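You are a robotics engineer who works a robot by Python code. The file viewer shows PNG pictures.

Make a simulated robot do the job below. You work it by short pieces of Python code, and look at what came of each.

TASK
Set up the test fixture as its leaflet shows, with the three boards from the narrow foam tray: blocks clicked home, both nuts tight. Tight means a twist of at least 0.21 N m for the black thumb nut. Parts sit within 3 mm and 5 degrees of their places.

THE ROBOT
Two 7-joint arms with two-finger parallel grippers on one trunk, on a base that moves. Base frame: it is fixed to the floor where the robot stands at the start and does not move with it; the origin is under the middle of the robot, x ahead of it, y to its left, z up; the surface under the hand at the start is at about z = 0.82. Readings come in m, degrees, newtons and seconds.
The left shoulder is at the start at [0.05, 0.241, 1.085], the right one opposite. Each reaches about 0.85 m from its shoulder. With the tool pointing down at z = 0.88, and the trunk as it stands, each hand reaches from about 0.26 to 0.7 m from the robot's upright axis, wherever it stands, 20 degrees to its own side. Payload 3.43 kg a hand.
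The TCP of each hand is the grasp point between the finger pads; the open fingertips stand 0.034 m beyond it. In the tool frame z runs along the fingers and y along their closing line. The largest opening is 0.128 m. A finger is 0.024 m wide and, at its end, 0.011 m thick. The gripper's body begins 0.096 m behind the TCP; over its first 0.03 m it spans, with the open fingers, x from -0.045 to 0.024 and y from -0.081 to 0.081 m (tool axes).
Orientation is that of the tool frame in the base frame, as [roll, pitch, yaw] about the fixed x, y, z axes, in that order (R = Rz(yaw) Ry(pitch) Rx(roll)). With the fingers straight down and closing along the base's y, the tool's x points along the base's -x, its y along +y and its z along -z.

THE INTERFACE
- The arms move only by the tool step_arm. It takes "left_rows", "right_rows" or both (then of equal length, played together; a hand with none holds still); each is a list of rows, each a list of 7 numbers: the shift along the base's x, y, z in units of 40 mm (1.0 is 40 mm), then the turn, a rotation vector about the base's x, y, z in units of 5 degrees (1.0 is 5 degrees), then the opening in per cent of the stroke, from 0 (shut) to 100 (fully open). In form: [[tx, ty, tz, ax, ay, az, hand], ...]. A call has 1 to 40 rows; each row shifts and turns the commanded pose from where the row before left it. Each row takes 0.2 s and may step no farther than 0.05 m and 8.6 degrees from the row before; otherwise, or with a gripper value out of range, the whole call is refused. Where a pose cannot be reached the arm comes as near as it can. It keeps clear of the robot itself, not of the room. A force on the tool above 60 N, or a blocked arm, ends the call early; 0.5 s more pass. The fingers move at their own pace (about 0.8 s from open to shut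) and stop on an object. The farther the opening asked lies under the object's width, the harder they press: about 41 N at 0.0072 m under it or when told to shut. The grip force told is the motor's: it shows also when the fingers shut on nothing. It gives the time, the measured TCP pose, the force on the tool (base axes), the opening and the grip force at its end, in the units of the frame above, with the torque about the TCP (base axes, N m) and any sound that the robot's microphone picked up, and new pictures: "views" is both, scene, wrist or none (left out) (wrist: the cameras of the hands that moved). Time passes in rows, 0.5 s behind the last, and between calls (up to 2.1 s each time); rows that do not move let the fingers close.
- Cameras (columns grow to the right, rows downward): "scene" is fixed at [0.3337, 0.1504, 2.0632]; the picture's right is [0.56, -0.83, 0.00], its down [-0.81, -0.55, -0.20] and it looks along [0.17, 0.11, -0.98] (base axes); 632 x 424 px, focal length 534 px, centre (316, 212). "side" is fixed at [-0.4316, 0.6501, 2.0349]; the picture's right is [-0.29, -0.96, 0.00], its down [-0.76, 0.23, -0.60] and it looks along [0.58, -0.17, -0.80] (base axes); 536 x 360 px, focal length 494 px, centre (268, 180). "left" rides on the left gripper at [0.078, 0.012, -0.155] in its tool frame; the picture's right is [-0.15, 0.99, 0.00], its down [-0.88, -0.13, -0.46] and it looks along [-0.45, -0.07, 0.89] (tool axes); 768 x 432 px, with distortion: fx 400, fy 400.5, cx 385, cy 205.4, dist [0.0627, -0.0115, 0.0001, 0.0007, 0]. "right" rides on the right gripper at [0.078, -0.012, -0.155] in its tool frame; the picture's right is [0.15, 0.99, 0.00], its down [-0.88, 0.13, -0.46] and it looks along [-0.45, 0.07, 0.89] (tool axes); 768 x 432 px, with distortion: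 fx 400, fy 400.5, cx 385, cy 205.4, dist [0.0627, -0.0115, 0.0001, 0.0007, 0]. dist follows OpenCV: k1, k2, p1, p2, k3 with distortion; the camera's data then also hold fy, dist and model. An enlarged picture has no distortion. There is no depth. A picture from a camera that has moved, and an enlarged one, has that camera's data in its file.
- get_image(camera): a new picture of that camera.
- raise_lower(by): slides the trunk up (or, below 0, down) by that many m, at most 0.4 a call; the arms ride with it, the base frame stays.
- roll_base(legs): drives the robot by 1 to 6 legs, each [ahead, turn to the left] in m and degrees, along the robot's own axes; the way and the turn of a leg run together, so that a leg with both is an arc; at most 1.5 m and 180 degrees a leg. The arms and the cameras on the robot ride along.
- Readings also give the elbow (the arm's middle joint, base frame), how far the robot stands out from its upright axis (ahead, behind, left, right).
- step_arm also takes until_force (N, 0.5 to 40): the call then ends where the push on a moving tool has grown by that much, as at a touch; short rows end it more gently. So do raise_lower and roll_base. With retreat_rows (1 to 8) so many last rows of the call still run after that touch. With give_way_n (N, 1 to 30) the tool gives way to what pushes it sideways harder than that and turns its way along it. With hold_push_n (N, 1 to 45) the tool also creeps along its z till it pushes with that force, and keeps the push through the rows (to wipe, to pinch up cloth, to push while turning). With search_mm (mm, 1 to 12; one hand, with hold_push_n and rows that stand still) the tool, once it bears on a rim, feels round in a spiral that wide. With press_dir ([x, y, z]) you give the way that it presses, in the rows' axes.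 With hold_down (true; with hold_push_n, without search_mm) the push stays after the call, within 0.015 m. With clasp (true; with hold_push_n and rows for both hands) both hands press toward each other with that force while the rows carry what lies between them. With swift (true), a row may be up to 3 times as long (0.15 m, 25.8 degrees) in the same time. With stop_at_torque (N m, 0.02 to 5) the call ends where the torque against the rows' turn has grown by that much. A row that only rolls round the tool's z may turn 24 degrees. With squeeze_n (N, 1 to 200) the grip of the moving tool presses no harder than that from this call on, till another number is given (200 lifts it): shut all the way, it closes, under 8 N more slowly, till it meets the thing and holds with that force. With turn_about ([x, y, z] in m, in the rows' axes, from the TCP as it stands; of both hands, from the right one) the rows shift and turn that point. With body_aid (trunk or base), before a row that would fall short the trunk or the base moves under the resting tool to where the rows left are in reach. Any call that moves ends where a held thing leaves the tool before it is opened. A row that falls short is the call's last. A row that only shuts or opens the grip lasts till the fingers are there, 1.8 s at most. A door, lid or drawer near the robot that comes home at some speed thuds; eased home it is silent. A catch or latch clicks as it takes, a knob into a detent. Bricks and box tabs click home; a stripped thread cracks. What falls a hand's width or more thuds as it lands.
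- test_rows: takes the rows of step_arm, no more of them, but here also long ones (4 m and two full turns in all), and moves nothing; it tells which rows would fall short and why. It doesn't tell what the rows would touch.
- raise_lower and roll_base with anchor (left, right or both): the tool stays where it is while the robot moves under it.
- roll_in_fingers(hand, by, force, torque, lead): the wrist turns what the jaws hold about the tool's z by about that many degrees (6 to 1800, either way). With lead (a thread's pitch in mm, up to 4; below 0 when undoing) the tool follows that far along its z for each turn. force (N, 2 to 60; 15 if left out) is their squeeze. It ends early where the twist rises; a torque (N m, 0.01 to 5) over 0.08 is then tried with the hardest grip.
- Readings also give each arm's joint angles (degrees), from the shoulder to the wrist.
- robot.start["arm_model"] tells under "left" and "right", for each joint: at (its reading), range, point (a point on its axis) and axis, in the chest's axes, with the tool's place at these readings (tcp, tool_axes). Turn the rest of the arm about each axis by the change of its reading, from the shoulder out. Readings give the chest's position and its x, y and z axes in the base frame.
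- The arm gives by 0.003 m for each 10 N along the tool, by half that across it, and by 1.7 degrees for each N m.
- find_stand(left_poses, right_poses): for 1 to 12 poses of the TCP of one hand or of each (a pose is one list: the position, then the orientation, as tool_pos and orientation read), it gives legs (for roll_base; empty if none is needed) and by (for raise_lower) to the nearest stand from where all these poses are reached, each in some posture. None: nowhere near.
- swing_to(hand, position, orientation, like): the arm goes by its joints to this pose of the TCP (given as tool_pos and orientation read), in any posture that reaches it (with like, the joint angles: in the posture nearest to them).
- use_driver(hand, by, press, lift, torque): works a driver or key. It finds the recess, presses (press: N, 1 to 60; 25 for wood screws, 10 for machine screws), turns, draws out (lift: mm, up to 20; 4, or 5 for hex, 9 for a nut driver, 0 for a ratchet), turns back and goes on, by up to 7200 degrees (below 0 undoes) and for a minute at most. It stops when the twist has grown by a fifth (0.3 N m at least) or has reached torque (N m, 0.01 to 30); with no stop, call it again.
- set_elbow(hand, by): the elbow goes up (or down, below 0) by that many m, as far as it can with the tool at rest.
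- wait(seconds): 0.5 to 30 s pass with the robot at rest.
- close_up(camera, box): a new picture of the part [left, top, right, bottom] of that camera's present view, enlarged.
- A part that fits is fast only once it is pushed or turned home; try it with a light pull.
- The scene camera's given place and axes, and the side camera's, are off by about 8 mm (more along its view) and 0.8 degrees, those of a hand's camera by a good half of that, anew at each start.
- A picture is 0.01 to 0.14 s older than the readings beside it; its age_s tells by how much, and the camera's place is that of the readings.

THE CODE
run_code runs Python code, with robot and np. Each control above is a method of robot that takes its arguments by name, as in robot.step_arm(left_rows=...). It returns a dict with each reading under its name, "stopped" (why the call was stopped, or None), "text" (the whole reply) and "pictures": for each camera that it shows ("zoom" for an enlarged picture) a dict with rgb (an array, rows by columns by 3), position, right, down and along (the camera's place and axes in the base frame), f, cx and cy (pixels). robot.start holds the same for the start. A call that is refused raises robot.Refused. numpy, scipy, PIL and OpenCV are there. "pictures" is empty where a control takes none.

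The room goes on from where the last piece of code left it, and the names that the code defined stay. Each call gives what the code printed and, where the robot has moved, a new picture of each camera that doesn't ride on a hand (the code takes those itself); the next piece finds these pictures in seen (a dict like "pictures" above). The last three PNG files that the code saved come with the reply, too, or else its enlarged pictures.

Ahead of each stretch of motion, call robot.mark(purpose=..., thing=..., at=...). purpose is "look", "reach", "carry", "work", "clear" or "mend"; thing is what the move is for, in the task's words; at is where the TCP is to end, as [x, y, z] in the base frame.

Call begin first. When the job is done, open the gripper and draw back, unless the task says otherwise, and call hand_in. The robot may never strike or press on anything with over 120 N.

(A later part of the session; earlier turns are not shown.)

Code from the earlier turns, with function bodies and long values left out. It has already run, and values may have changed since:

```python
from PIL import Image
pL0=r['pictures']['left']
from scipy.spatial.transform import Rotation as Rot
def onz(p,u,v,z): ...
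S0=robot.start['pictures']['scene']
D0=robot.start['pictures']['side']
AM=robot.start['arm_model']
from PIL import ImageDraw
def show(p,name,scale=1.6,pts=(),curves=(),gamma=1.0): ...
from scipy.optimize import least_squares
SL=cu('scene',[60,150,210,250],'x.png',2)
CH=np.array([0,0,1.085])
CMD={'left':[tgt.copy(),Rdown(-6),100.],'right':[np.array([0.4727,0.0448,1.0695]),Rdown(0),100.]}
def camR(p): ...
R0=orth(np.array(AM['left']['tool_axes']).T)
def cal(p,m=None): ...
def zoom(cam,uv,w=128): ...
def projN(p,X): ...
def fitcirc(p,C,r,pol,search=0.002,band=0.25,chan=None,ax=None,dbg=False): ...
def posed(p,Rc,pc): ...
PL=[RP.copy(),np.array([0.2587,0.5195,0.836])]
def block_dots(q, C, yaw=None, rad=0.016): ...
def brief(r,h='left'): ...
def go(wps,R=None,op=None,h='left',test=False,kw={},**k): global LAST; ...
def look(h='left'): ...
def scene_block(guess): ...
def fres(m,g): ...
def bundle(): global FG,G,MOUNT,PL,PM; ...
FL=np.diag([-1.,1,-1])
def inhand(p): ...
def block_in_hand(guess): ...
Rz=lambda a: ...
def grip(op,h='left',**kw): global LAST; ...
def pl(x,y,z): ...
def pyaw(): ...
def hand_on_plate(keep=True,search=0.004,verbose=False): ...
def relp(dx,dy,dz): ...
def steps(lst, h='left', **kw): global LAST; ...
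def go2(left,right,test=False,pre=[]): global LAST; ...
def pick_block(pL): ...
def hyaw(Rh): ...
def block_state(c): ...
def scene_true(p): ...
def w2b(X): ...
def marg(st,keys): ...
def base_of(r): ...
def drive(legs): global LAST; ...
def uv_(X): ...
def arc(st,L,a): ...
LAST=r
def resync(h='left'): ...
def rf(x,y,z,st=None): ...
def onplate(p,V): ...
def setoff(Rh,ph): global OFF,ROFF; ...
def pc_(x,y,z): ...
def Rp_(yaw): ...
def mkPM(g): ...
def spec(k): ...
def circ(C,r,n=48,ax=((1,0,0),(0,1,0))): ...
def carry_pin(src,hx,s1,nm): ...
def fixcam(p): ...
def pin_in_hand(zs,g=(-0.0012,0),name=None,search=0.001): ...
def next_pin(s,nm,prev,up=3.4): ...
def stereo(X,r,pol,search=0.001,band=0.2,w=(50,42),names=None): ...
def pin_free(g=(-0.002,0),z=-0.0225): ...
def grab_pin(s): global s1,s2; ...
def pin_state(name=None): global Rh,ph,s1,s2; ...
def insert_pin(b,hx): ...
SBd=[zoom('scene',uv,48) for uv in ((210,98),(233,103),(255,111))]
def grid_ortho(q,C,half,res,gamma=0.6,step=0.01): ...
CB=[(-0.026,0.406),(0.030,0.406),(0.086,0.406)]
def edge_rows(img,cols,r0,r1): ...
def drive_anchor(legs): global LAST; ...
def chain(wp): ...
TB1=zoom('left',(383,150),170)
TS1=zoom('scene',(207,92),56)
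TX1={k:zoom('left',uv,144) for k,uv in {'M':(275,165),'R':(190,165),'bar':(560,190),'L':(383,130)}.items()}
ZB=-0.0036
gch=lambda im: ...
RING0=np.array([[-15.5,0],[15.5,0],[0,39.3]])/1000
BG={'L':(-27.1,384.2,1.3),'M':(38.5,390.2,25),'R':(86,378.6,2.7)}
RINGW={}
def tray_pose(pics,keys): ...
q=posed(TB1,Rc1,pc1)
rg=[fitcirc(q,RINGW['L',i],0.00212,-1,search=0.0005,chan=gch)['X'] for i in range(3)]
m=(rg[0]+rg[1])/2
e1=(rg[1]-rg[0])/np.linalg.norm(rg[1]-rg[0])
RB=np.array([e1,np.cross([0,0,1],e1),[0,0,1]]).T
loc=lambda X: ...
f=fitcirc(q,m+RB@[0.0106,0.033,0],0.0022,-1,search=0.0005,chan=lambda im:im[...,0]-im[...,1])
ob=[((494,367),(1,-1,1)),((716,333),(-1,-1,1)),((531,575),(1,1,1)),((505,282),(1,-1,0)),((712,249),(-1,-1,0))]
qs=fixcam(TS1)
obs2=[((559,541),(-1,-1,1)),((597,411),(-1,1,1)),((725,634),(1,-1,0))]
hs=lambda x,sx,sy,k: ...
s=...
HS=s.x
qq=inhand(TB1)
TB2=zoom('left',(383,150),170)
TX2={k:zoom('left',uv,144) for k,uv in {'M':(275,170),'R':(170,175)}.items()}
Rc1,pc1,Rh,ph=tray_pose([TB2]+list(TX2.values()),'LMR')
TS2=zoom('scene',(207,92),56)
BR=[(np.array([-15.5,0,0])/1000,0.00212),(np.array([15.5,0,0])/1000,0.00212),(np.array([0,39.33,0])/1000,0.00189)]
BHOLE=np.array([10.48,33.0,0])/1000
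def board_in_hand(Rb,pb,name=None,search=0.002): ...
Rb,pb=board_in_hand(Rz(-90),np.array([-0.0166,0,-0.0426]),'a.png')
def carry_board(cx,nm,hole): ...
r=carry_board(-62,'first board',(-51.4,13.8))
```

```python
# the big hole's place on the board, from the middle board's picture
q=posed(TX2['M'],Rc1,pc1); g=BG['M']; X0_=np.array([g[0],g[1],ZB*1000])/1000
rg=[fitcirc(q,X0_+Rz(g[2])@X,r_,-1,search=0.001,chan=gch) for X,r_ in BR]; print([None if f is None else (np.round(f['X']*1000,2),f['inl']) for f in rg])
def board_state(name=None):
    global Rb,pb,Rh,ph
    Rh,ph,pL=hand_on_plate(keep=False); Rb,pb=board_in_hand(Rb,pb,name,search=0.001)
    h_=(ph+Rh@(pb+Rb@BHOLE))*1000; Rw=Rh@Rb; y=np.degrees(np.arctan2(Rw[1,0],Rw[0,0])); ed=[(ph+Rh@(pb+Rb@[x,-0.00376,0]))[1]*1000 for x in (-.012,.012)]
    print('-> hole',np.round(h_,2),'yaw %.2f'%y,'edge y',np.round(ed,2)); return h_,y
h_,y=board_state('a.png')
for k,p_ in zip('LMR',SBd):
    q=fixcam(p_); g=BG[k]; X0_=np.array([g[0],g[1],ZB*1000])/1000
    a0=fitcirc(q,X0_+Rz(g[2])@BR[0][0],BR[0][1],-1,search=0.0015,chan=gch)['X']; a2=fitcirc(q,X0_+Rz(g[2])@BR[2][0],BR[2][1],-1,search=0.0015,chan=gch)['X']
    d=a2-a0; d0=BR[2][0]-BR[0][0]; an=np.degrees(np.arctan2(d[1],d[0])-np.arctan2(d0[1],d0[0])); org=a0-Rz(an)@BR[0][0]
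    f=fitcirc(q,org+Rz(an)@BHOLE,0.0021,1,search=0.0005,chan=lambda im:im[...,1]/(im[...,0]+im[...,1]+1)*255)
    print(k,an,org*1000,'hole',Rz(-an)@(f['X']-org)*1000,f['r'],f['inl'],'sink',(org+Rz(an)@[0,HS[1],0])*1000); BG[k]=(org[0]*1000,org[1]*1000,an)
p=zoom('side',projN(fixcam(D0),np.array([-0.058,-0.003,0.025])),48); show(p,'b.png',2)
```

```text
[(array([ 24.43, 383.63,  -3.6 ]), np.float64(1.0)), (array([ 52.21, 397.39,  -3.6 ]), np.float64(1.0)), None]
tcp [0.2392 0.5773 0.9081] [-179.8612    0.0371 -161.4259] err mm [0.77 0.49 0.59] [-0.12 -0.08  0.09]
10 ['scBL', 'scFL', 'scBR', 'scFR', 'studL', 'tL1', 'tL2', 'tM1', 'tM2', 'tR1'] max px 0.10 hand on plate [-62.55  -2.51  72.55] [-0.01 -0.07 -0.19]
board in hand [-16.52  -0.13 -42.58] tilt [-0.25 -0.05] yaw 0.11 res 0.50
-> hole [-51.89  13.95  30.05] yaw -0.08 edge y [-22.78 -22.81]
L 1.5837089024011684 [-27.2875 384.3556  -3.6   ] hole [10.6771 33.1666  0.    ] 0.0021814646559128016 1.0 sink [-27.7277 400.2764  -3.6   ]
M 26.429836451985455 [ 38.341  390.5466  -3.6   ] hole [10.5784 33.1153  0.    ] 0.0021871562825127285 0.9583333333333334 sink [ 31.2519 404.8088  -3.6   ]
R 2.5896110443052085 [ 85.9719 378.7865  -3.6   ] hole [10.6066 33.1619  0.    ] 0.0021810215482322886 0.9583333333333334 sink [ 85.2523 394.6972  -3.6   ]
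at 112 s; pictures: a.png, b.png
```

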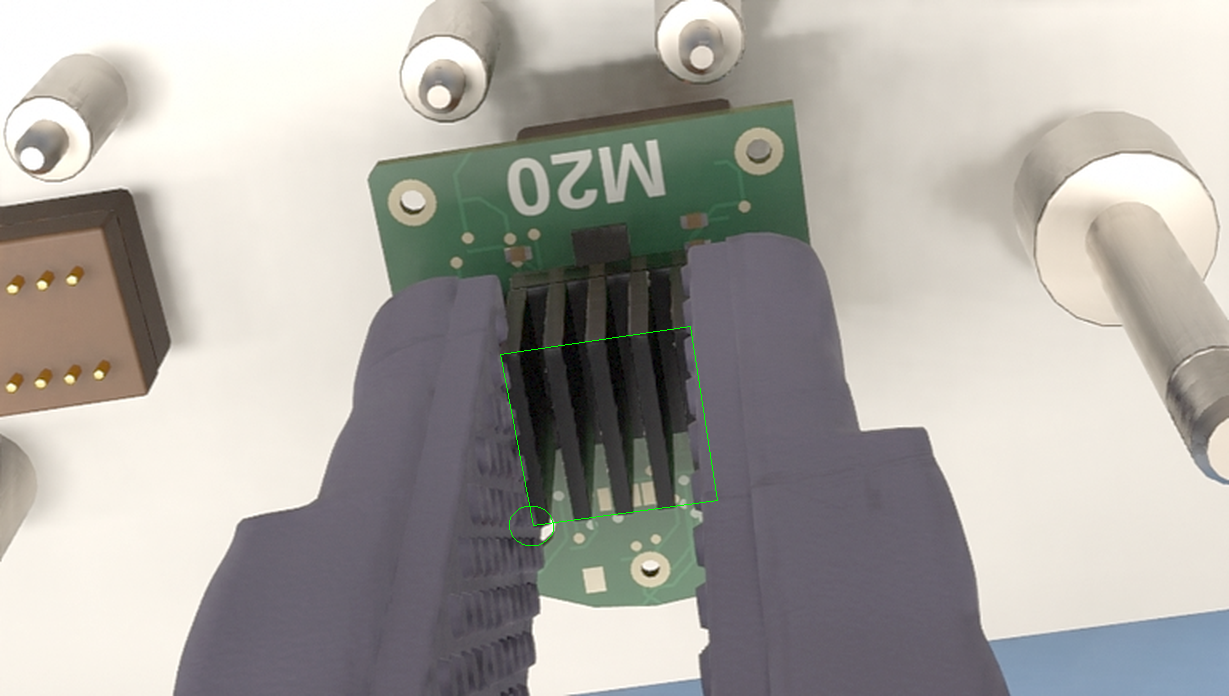

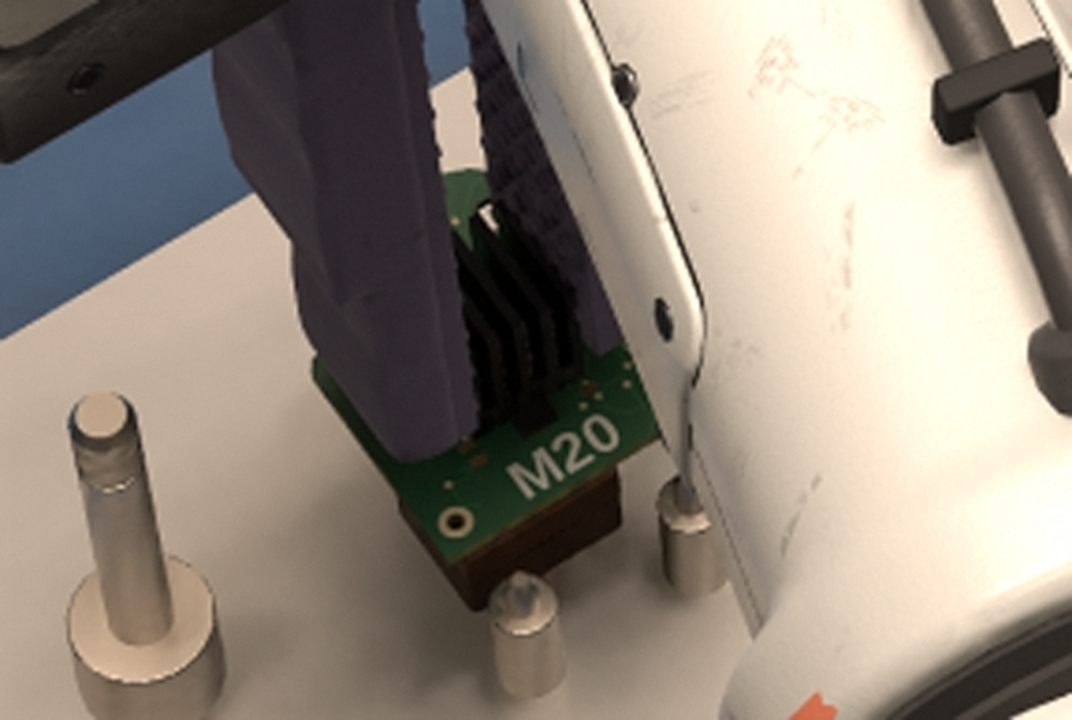

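```python
BHOLE=np.array([10.5,33.1,0])/1000
def lower_board(h_,y,pin):
    dx,dy=pin[0]-h_[0],pin[1]-h_[1]; assert np.hypot(dx,dy)<3
    if np.hypot(dx,dy)>0.8 or abs(y)>0.8:
        dz=27.3-h_[2]; r=steps([(dx*.45,dy*.45,dz*.5,-y*.5),(dx*.3,dy*.3,dz*.5,-y*.5)]); h_,y=board_state(); dx,dy=pin[0]-h_[0],pin[1]-h_[1]
    if np.hypot(dx,dy)>0.9: return h_,y
    n=7; r=steps([(dx*.7,dy*.7,-1,0)]+[(0,0,-(h_[2]-17.6-0.7)/n,0)]*n,until_force=4)
    return board_state('a.png')
h_,y=lower_board(h_+[0,.1,0],y,(-51.4,13.75))
p=zoom('side',projN(fixcam(D0),np.array([-0.058,-0.003,0.02])),48); show(p,'b.png',2)
```

```text
t 113.5 stopped None pos [0.2385, 0.5769, 0.8957] [-179.9, 0.0, -161.5] F [1.5, -0.1, 0.0] T [0.0, 0.01, 0.0] w 0.0151 gf 17.5 q [88.6, 142.7, -79.2, 131.0, 97.5, -96.7, 10.1] chest [0.109, 0.0614, 1.0839]
{"left joints allow a turn about the tool's z of": [180.0, -160.0], 'stops so far': 1}
tcp [0.2391 0.5765 0.8954] [-179.8853    0.1629 -161.4664] err mm [0.67 0.1  0.71] [-0.06 -0.19  0.05]
9 ['scBL', 'scFL', 'scBR', 'studL', 'tL1', 'tL2', 'tM1', 'tM2', 'tR1'] max px 0.12 hand on plate [-62.5   -2.84  60.39] [ 0.04 -0.05 -0.17]
board in hand [-16.52  -0.13 -42.57] tilt [-0.26 -0.03] yaw 0.10 res 0.51
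-> hole [-51.85  13.76  17.9 ] yaw -0.06 edge y [-23.08 -23.1 ]
at 114 s; pictures: scene, side, a.png, b.png
```

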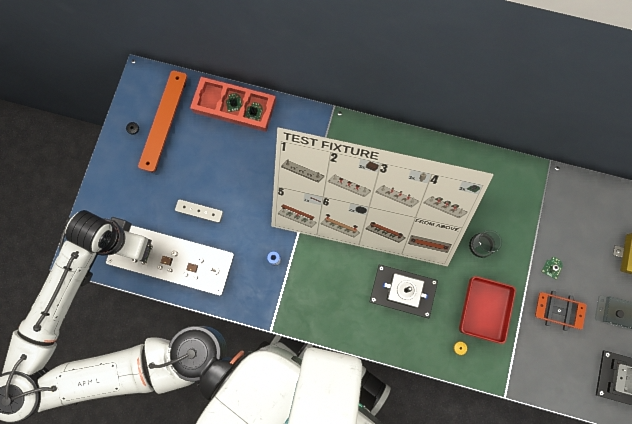

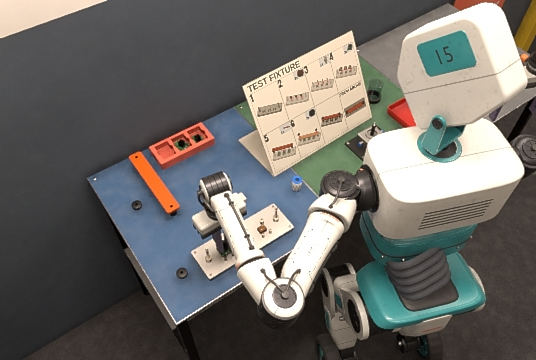

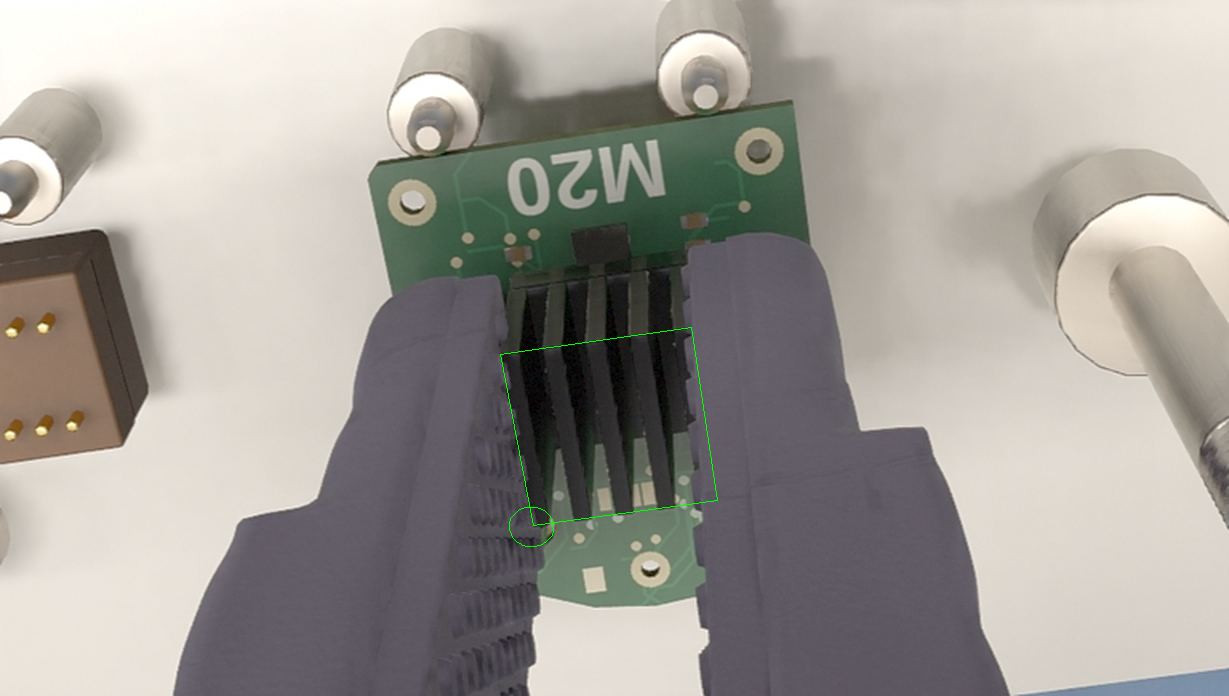

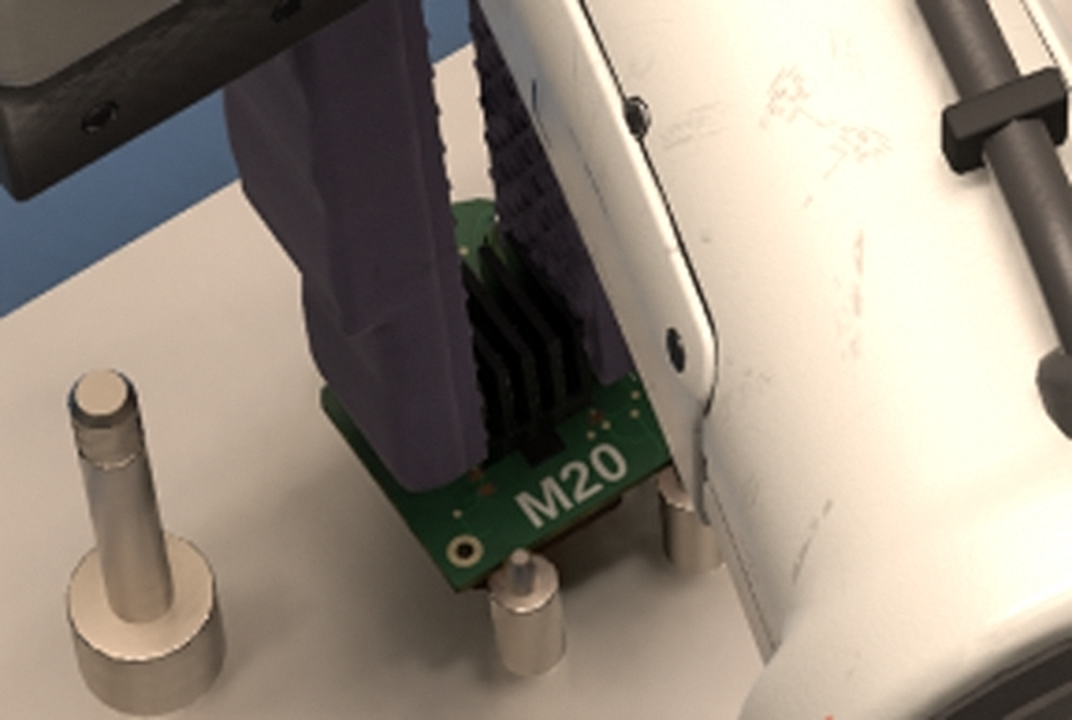

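```python
r=steps([(0.1,-0.2,-0.9,0)],until_force=4)
h_,y=board_state()
robot.mark(purpose='clear',thing='first board',at=list(map(float,CMD['left'][0])))
r=grip(17)
h_,y=board_state('a.png')
p=zoom('side',projN(fixcam(D0),np.array([-0.058,-0.003,0.02])),48); show(p,'b.png',2,gamma=0.7)
```

```text
t 113.9 stopped None pos [0.2384, 0.5768, 0.8955] [-179.9, 0.0, -161.5] F [0.6, -0.2, 3.4] T [0.04, 0.06, 0.0] w 0.0151 gf 17.5 q [88.6, 142.7, -79.2, 131.0, 97.4, -96.7, 10.1] chest [0.109, 0.0612, 1.0839]
{"left joints allow a turn about the tool's z of": [180.0, -160.0], 'stops so far': 1}
tcp [0.2389 0.5765 0.8953] [-179.8999    0.1533 -161.4545] err mm [0.68 0.21 1.5 ] [-0.05 -0.18  0.06]
9 ['scBL', 'scFL', 'scBR', 'studL', 'tL1', 'tL2', 'tM1', 'tM2', 'tR1'] max px 0.12 hand on plate [-62.42  -2.98  60.28] [ 0.03 -0.05 -0.17]
board in hand [-16.51  -0.13 -42.58] tilt [-0.25 -0.03] yaw 0.10 res 0.50
-> hole [-51.77  13.62  17.79] yaw -0.07 edge y [-23.21 -23.24]
t 114.7 stopped None pos [0.2396, 0.5776, 0.8936] [180.0, -0.1, -161.5] F [0.6, 0.3, 0.5] T [0.03, -0.01, -0.04] w 0.022 gf 0.2 q [88.5, 142.6, -79.4, 131.0, 97.3, -96.5, 10.2] chest [0.109, 0.0613, 1.0839]
{'left_mean force': [0.01, 0.29, 1.2], 'right_mean force': [-0.08, 0.04, 0.0], "left joints allow a turn about the tool's z of": [180.0, -160.0], 'stops so far': 1}
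tcp [0.2395 0.5766 0.8934] [-179.9617   -0.1096 -161.4698] err mm [ 1.26  0.32 -0.47] [-0.07  0.09  0.04]
9 ['scBL', 'scFL', 'scBR', 'studL', 'tL1', 'tL2', 'tM1', 'tM2', 'tR1'] max px 0.13 hand on plate [-62.41  -2.94  59.1 ] [-0.06  0.03 -0.16]
board in hand [-16.49  -0.17 -41.48] tilt [-0.08  0.01] yaw 0.12 res 0.16
-> hole [-51.78  13.62  17.6 ] yaw -0.04 edge y [-23.22 -23.24]
at 115 s; pictures: scene, side, a.png, b.png
```

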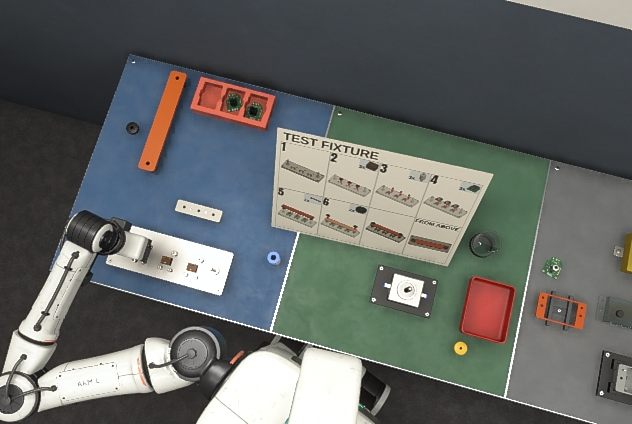

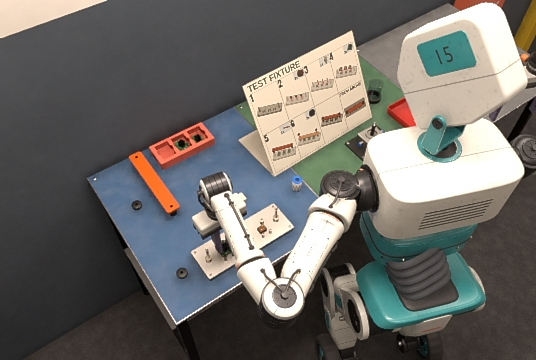

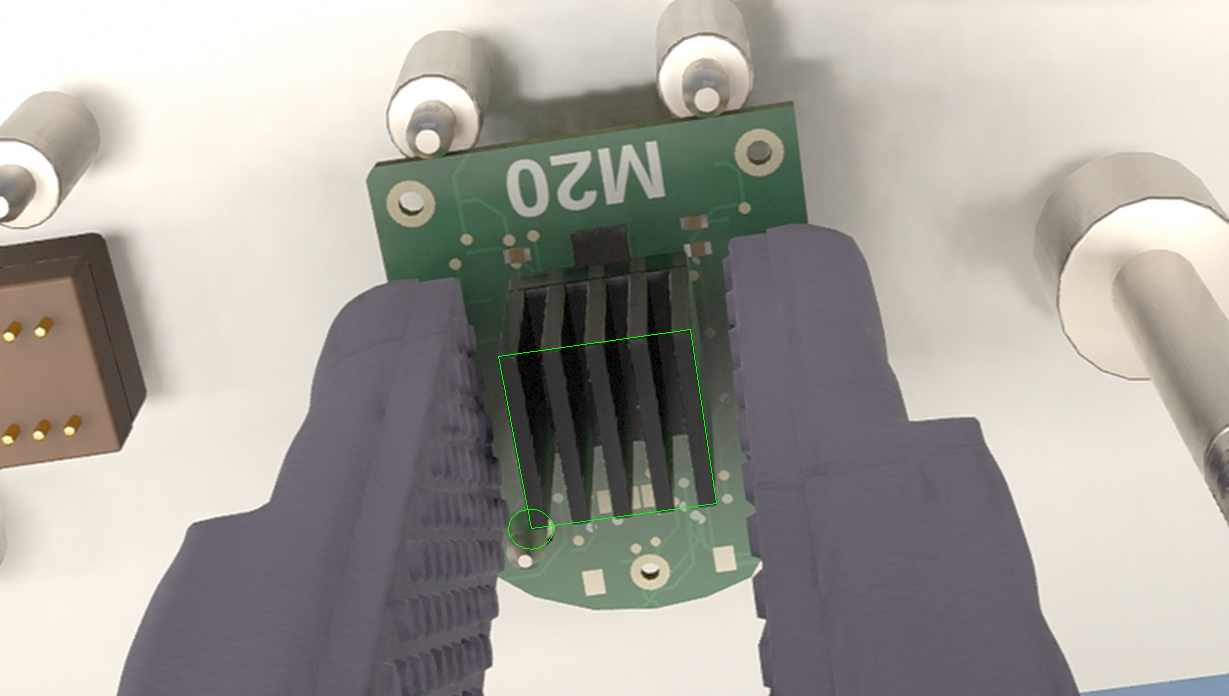

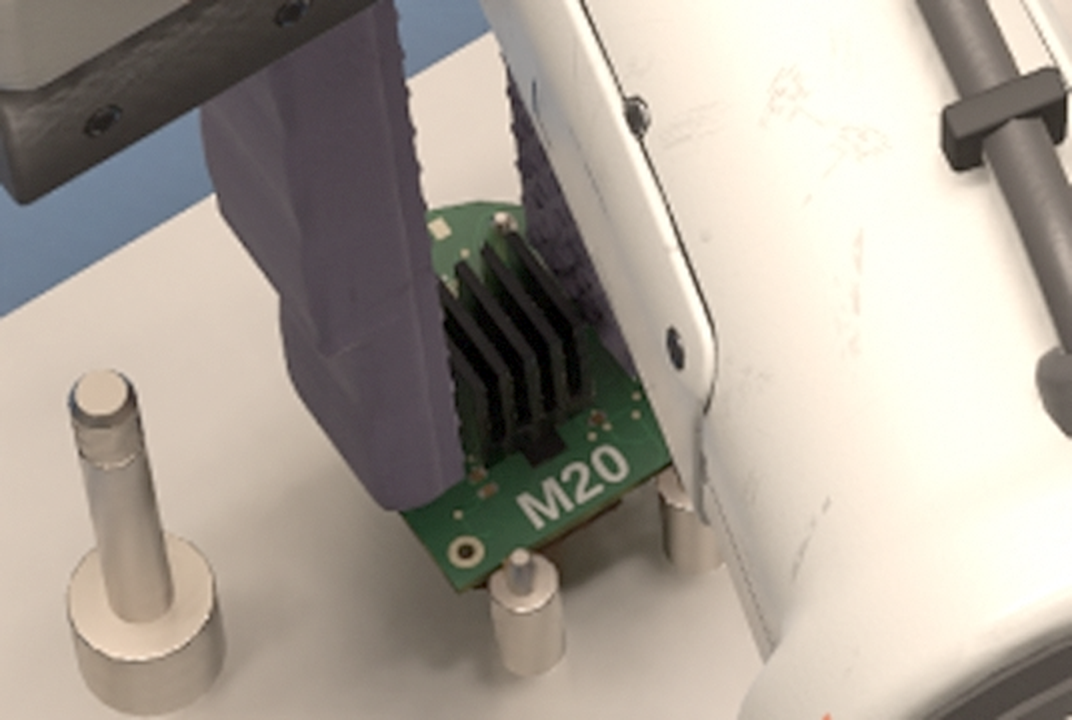

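```python
def hand_cam(q,Rh,ph):
    return posed(q,Rh.T@camR(q),Rh.T@(q['position']-ph))
ps=zoom('scene',projN(fixcam(S0),ph+Rh@[0.01,-0.02,0.13]),100); qs=hand_cam(fixcam(ps),Rh,ph)
pd=zoom('side',projN(fixcam(D0),ph+Rh@[0,0,0.13]),100); qd=hand_cam(fixcam(pd),Rh,ph)
box=lambda z:np.array([[-.024,-.081,z],[.045,-.081,z],[.045,.081,z],[-.024,.081,z],[-.024,-.081,z]])
show(ps,'a.png',1.8,curves=[projN(qs,box(z)) for z in (.096,.126)],gamma=0.8); show(pd,'b.png',2,curves=[projN(qd,box(z)) for z in (.096,.126)],gamma=0.8)
R0h=PL[0].T@R0@FL; p0h=PL[0].T@(np.array(AM['left']['tcp'])+CH-PL[1]); q0s=hand_cam(fixcam(SL),R0h,p0h)
Image.fromarray(np.hstack([grid_ortho(q0s,[0,-0.01,z],0.09,0.0003,0.8) for z in (0.1,0.135)])).save('c.png')
```

```text
at 115 s; pictures: a.png, b.png, c.png
```

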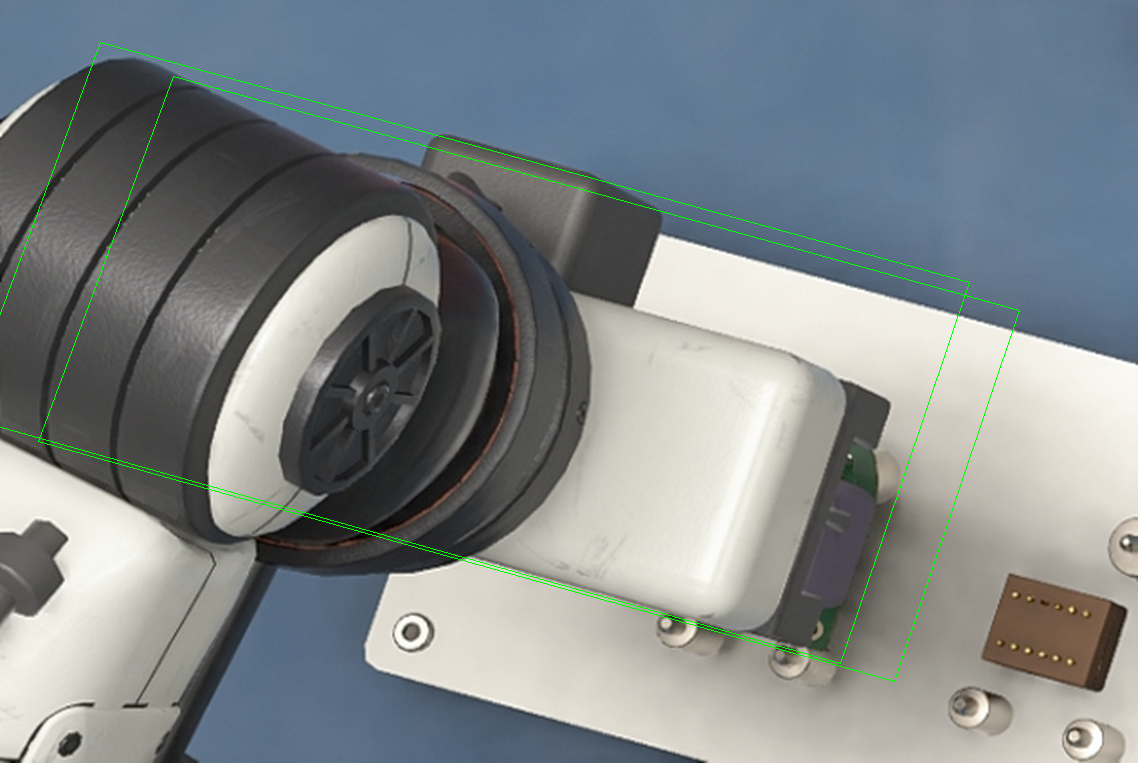

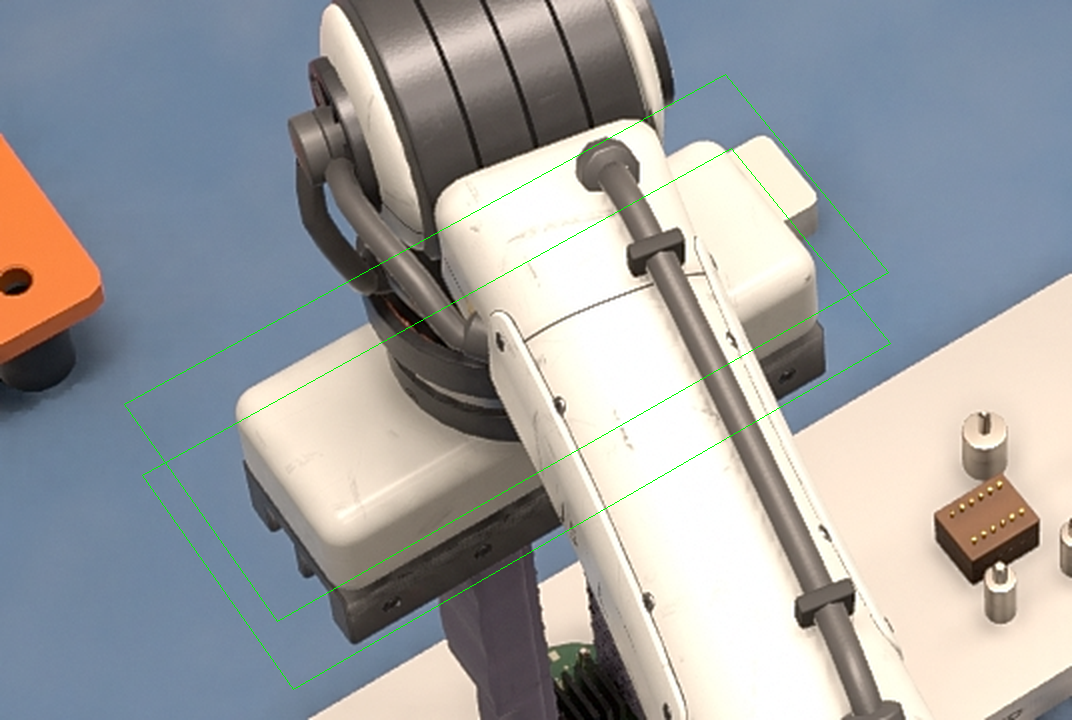

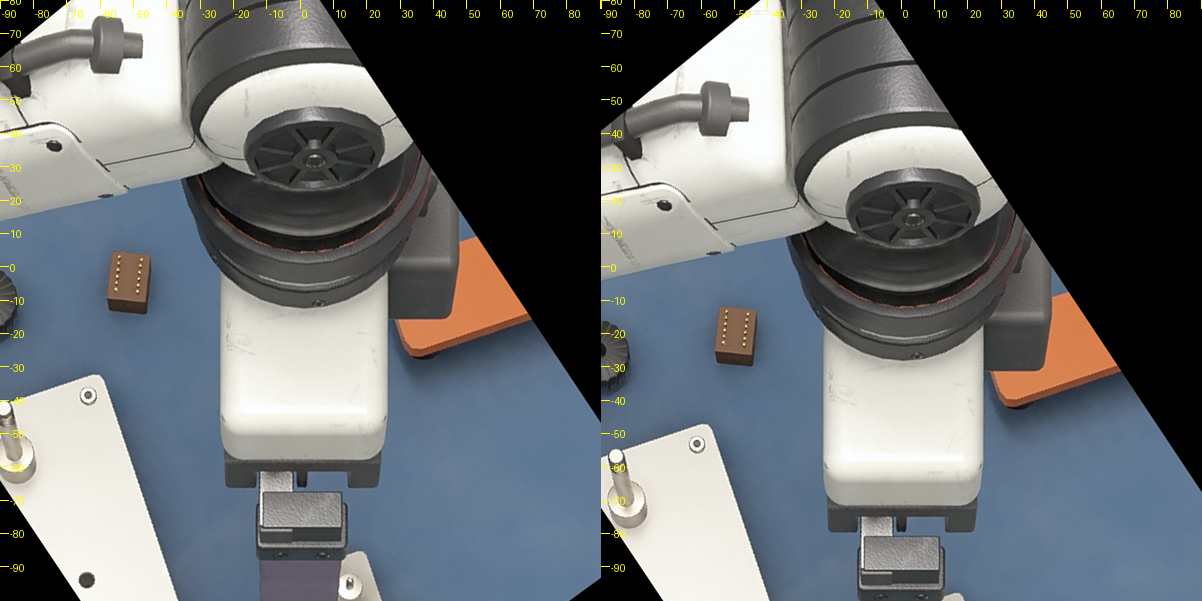

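```python
for i in (0,1): RINGW.pop(('L',i))
RINGW['M',1]=np.array([52.23,397.40,-3.6])/1000
robot.mark(purpose='reach',thing='second board',at=list(map(float,pl(31.3,404.8,39))))
here=CMD['left'][0]; OFF=np.array([0.0008,-0.0002,0.0002])
r=go([here+[0,0,0.03],pc_(31.3,404.8,85),pc_(31.3,404.8,55)],R=Rp_(26.3),op=14.7,rot_span=(0.15,0.85),op_span=(0.3,0.31),blend=[0.012,0.016],v=0.038,amax=0.008)
```

```text
t 118.6 stopped None pos [0.6547, 0.6181, 0.8907] [179.9, 0.2, -135.2] F [0.2, -0.3, -0.5] T [0.05, 0.0, -0.02] w 0.0189 gf 0.0 q [83.3, 56.3, -63.2, 44.3, 71.8, -101.8, 32.9] chest [0.109, 0.0614, 1.084]
{"left joints allow a turn about the tool's z of": [200.0, -140.0], 'stops so far': 1}
at 119 s; pictures: scene, side
```

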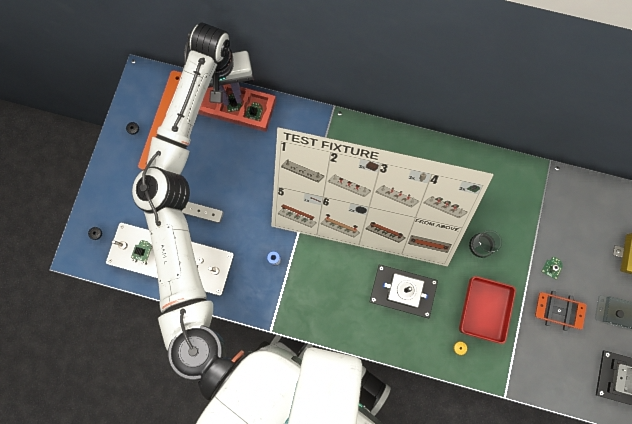

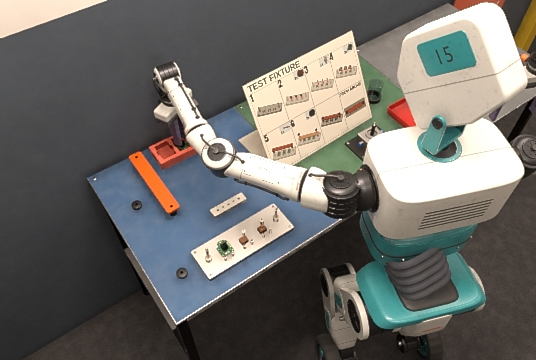

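```python
def tray_state(keys):
    global Rh,ph,Rc1,pc1
    p=look(); c_=cal(p); pics=[zoom('left',projN(c_,PL[1]+PL[0]@np.array([BG[k][0],BG[k][1],-3.6])/1000),144) for k in keys]
    Rc1,pc1,Rh,ph=tray_pose(pics,keys); return p
def finger_map(k,name):
    w=LAST['left_width']/2; i='LMR'.index(k); C=[*CB[i],0.0135]; res=0.00009
    im=Image.fromarray(grid_ortho(fixcam(SBd[i]),C,0.038,res,0.7,0.005)); d=ImageDraw.Draw(im); n=im.width//2
    px=lambda X:(n+(X[0]-C[0])/res,n-(X[1]-C[1])/res)
    for sg in (1,-1): d.line([px(ph+Rh@[a,sg*(w+b),-0.034]) for a,b in ((-.012,0),(-.012,.011),(.012,.011),(.012,0),(-.012,0))],fill=(0,0,255))
    d.line([px(np.array([BG[k][0],BG[k][1],0])/1000+Rz(BG[k][2])@[sx*.008,HS[1]+sy*.008,0]) for sx,sy in ((1,1),(1,-1),(-1,-1),(-1,1),(1,1))],fill=(0,255,0)); im.save(name)
    s=np.array([BG[k][0],BG[k][1],15.7])/1000+Rz(BG[k][2])@[0,HS[1],0]; sh=Rh.T@(s-ph)*1000; print('sink top in hand',sh,'width',w*2); return sh
pL=tray_state('MR'); sh=finger_map('M','a.png')
p=zoom('left',(383,150),190); show(p,'b.png',1.5,gamma=0.6)
```

```text
tcp [0.6561 0.6177 0.89  ] [ 179.8483    0.0972 -135.1216] err mm [ 1.38 -0.61  0.03] [ 0.18  0.04 -0.06]
4 rings, max px 0.23 hand [ 31.59 403.86  55.19] [ 0.06  0.19 26.18] shift [-0.33 -1.38  0.36]
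sink top in hand [  0.9356  -0.2307 -39.4925] width 0.0189
at 119 s; pictures: a.png, b.png
```

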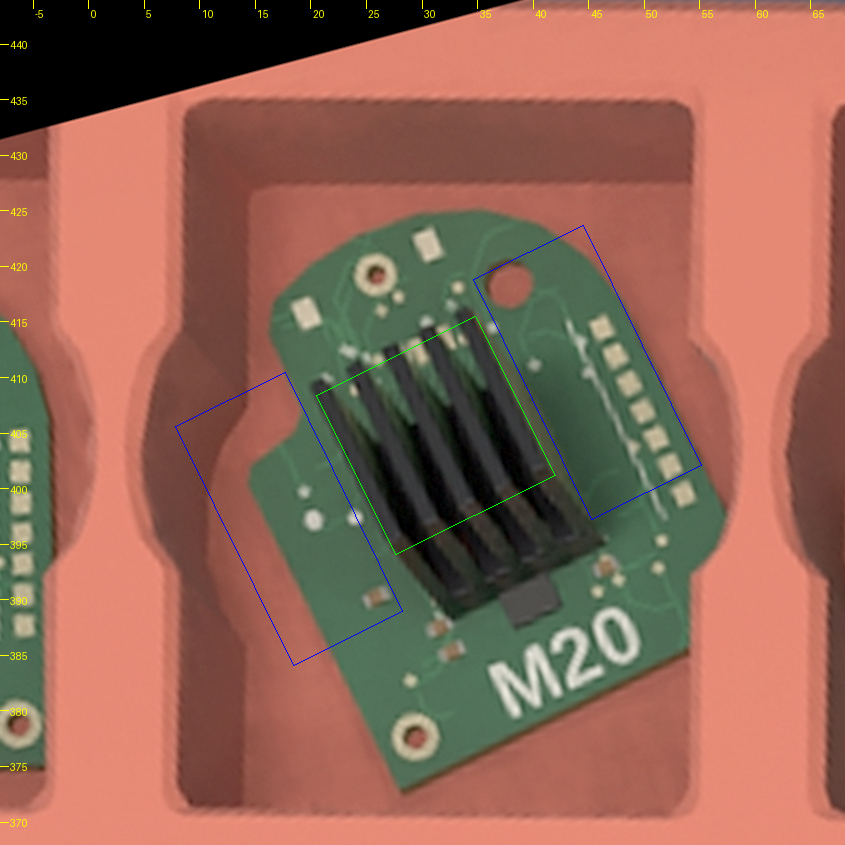

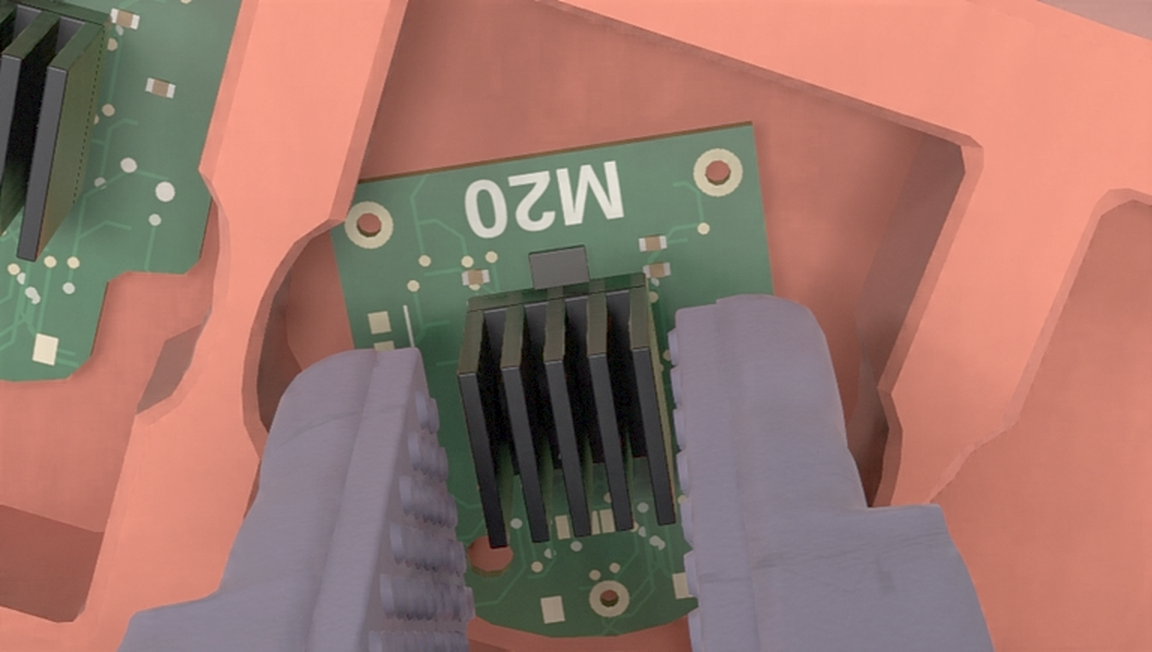

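```python
r=steps([(-0.3,0.7,-3.2,0.1),(0,0.2,-3.4,0)]+[(0,0,-3.2,0)]*3,until_force=4)
pL=tray_state('MR'); sh=finger_map('M','a.png')
if r['stopped'] is None and abs(sh[1])<1.4:
    r=grip(0); assert 0.013<r['left_width']<0.017
    Rb,pb=board_in_hand(Rz(-90),np.array([sh[0]/1000-HS[1],0,sh[2]/1000-HS[3]]),'b.png')
```

```text
t 120.1 stopped None pos [0.6557, 0.6183, 0.8749] [179.9, 0.2, -135.2] F [0.3, 0.1, -0.5] T [-0.02, 0.0, -0.01] w 0.0189 gf 0.1 q [82.8, 56.6, -66.5, 44.2, 74.4, -99.1, 33.1] chest [0.109, 0.0613, 1.0837]
{"left joints allow a turn about the tool's z of": [200.0, -140.0], 'stops so far': 1}
tcp [0.6563 0.6192 0.8748] [ 179.879     0.2077 -135.1254] err mm [0.8  0.26 0.99] [ 0.23 -0.06 -0.17]
4 rings, max px 0.27 hand [ 31.88 404.92  39.62] [ 0.17  0.18 26.17] shift [ 1.25 -0.94  0.03]
sink top in hand [  0.0901   0.5545 -23.9198] width 0.0189
t 120.9 stopped None pos [0.6555, 0.619, 0.8752] [179.9, 0.2, -135.2] F [0.1, -0.5, -0.4] T [0.0, 0.0, 0.01] w 0.0152 gf 18.4 q [82.8, 56.7, -66.5, 44.2, 74.5, -99.1, 33.0] chest [0.109, 0.0613, 1.0837]
{'left_mean force': [-0.21, -0.29, -0.04], 'right_mean force': [-0.06, 0.08, 0.3], "left joints allow a turn about the tool's z of": [200.0, -140.0], 'stops so far': 1}
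board in hand [-16.13  -0.13 -43.02] tilt [-0.15 -0.  ] yaw 0.23 res 0.31
at 121 s; pictures: scene, side, a.png, b.png
```

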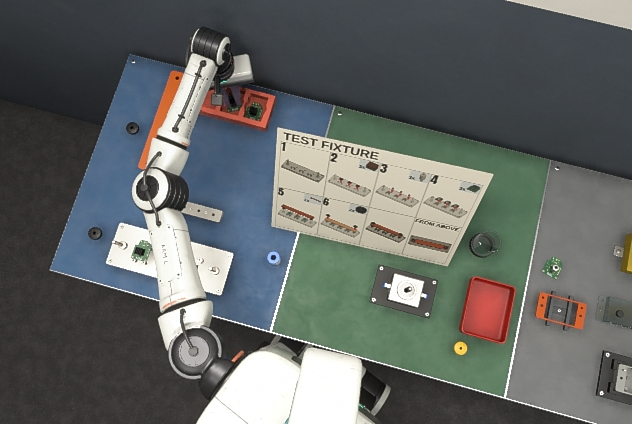

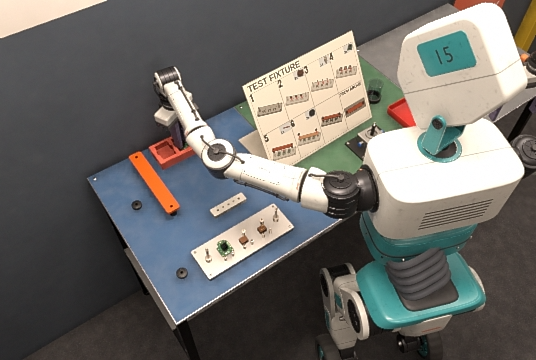

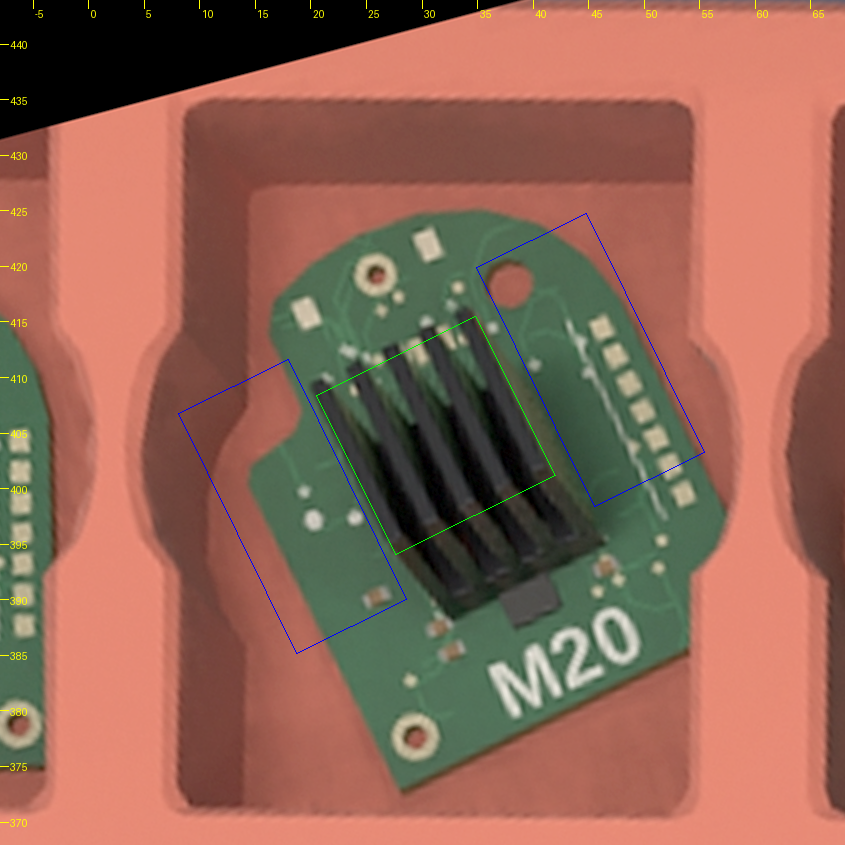

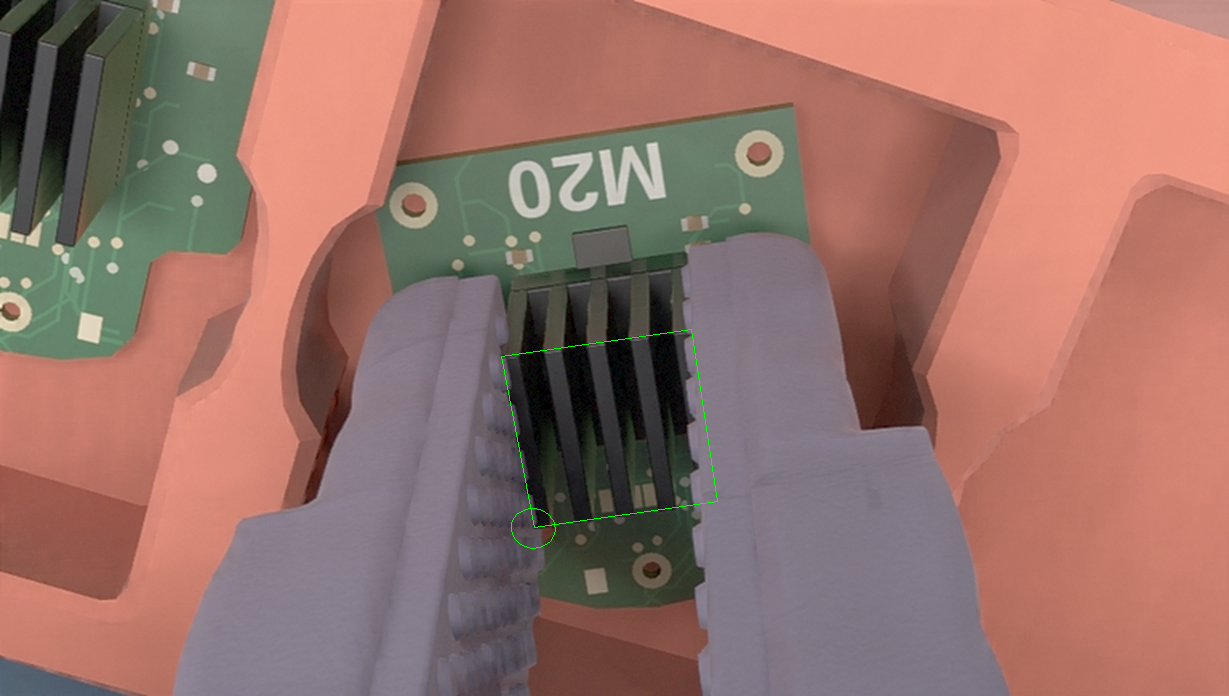

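```python
def carry_board(nm,hole,first=None):
    yb=np.degrees(np.arctan2(Rb[1,0],Rb[0,0]))+90
    hp=np.array([hole[0],hole[1],17.6])-Rz(90-yb)@(pb+Rb@BHOLE)*1000; print('hand at place',hp)
    robot.mark(purpose='carry',thing=nm,at=list(map(float,pl(*hp))))
    here=CMD['left'][0]; pre=[]; bl=[]
    if first is not None: here=relp(*first); pre=[here]; bl=[0.002]
    return go(pre+[here+[0,0,0.042],pc_(hp[0],hp[1]+1,hp[2]+27),pc_(hp[0],hp[1],hp[2]+12.5)],R=Rp_(-yb),rot_span=(0.15,0.85),blend=bl+[0.016,0.02],v=0.035,amax=0.007)
OFF=np.array([0.0012,-0.0002,0.0003])
r=carry_board('second board',(10.35,13.6),first=(-1.6,0.8,3))
```

```text
hand at place [-0.2145 -3.3686 60.5969]
t 125.0 stopped None pos [0.257, 0.5177, 0.9088] [179.8, -0.2, -161.5] F [0.5, -0.5, 0.3] T [0.0, 0.01, -0.02] w 0.0152 gf 18.6 q [85.9, 139.6, -72.7, 140.8, 103.4, -97.0, 23.9] chest [0.1098, 0.0611, 1.083]
{"left joints allow a turn about the tool's z of": [190.0, -150.0], 'stops so far': 1}
at 125 s; pictures: scene, side
```

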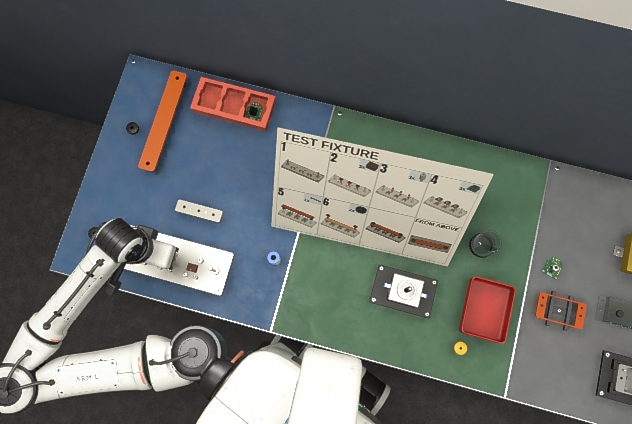

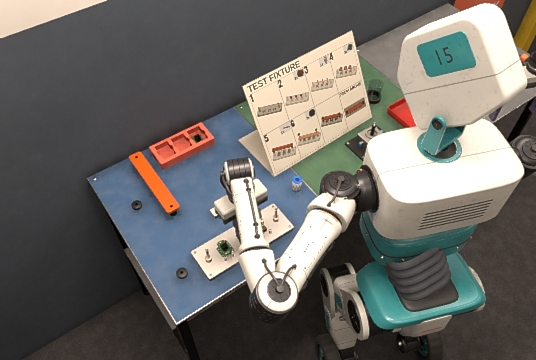

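```python
h_,y=board_state('a.png')
p=zoom('scene',(233,103),110); show(p,'b.png',1.5)
```

```text
tcp [0.2562 0.5167 0.9075] [ 179.8666   -0.2178 -161.387 ] err mm [-1.37 -1.01 -0.49] [0.06 0.25 0.2 ]
13 ['scBL', 'scFL', 'scBR', 'scFR', 'studL', 'studR', 'tL1', 'tL2', 'tM1', 'tM2', 'tR1', 'tR2', 'hs1'] max px 0.14 hand on plate [-0.44 -5.38 73.05] [-0.23  0.13 -0.11]
board in hand [-16.08  -0.12 -42.98] tilt [-0.14 -0.  ] yaw 0.18 res 0.28
-> hole [10.01 11.49 30.  ] yaw 0.07 edge y [-25.4  -25.37]
at 125 s; pictures: a.png, b.png
```

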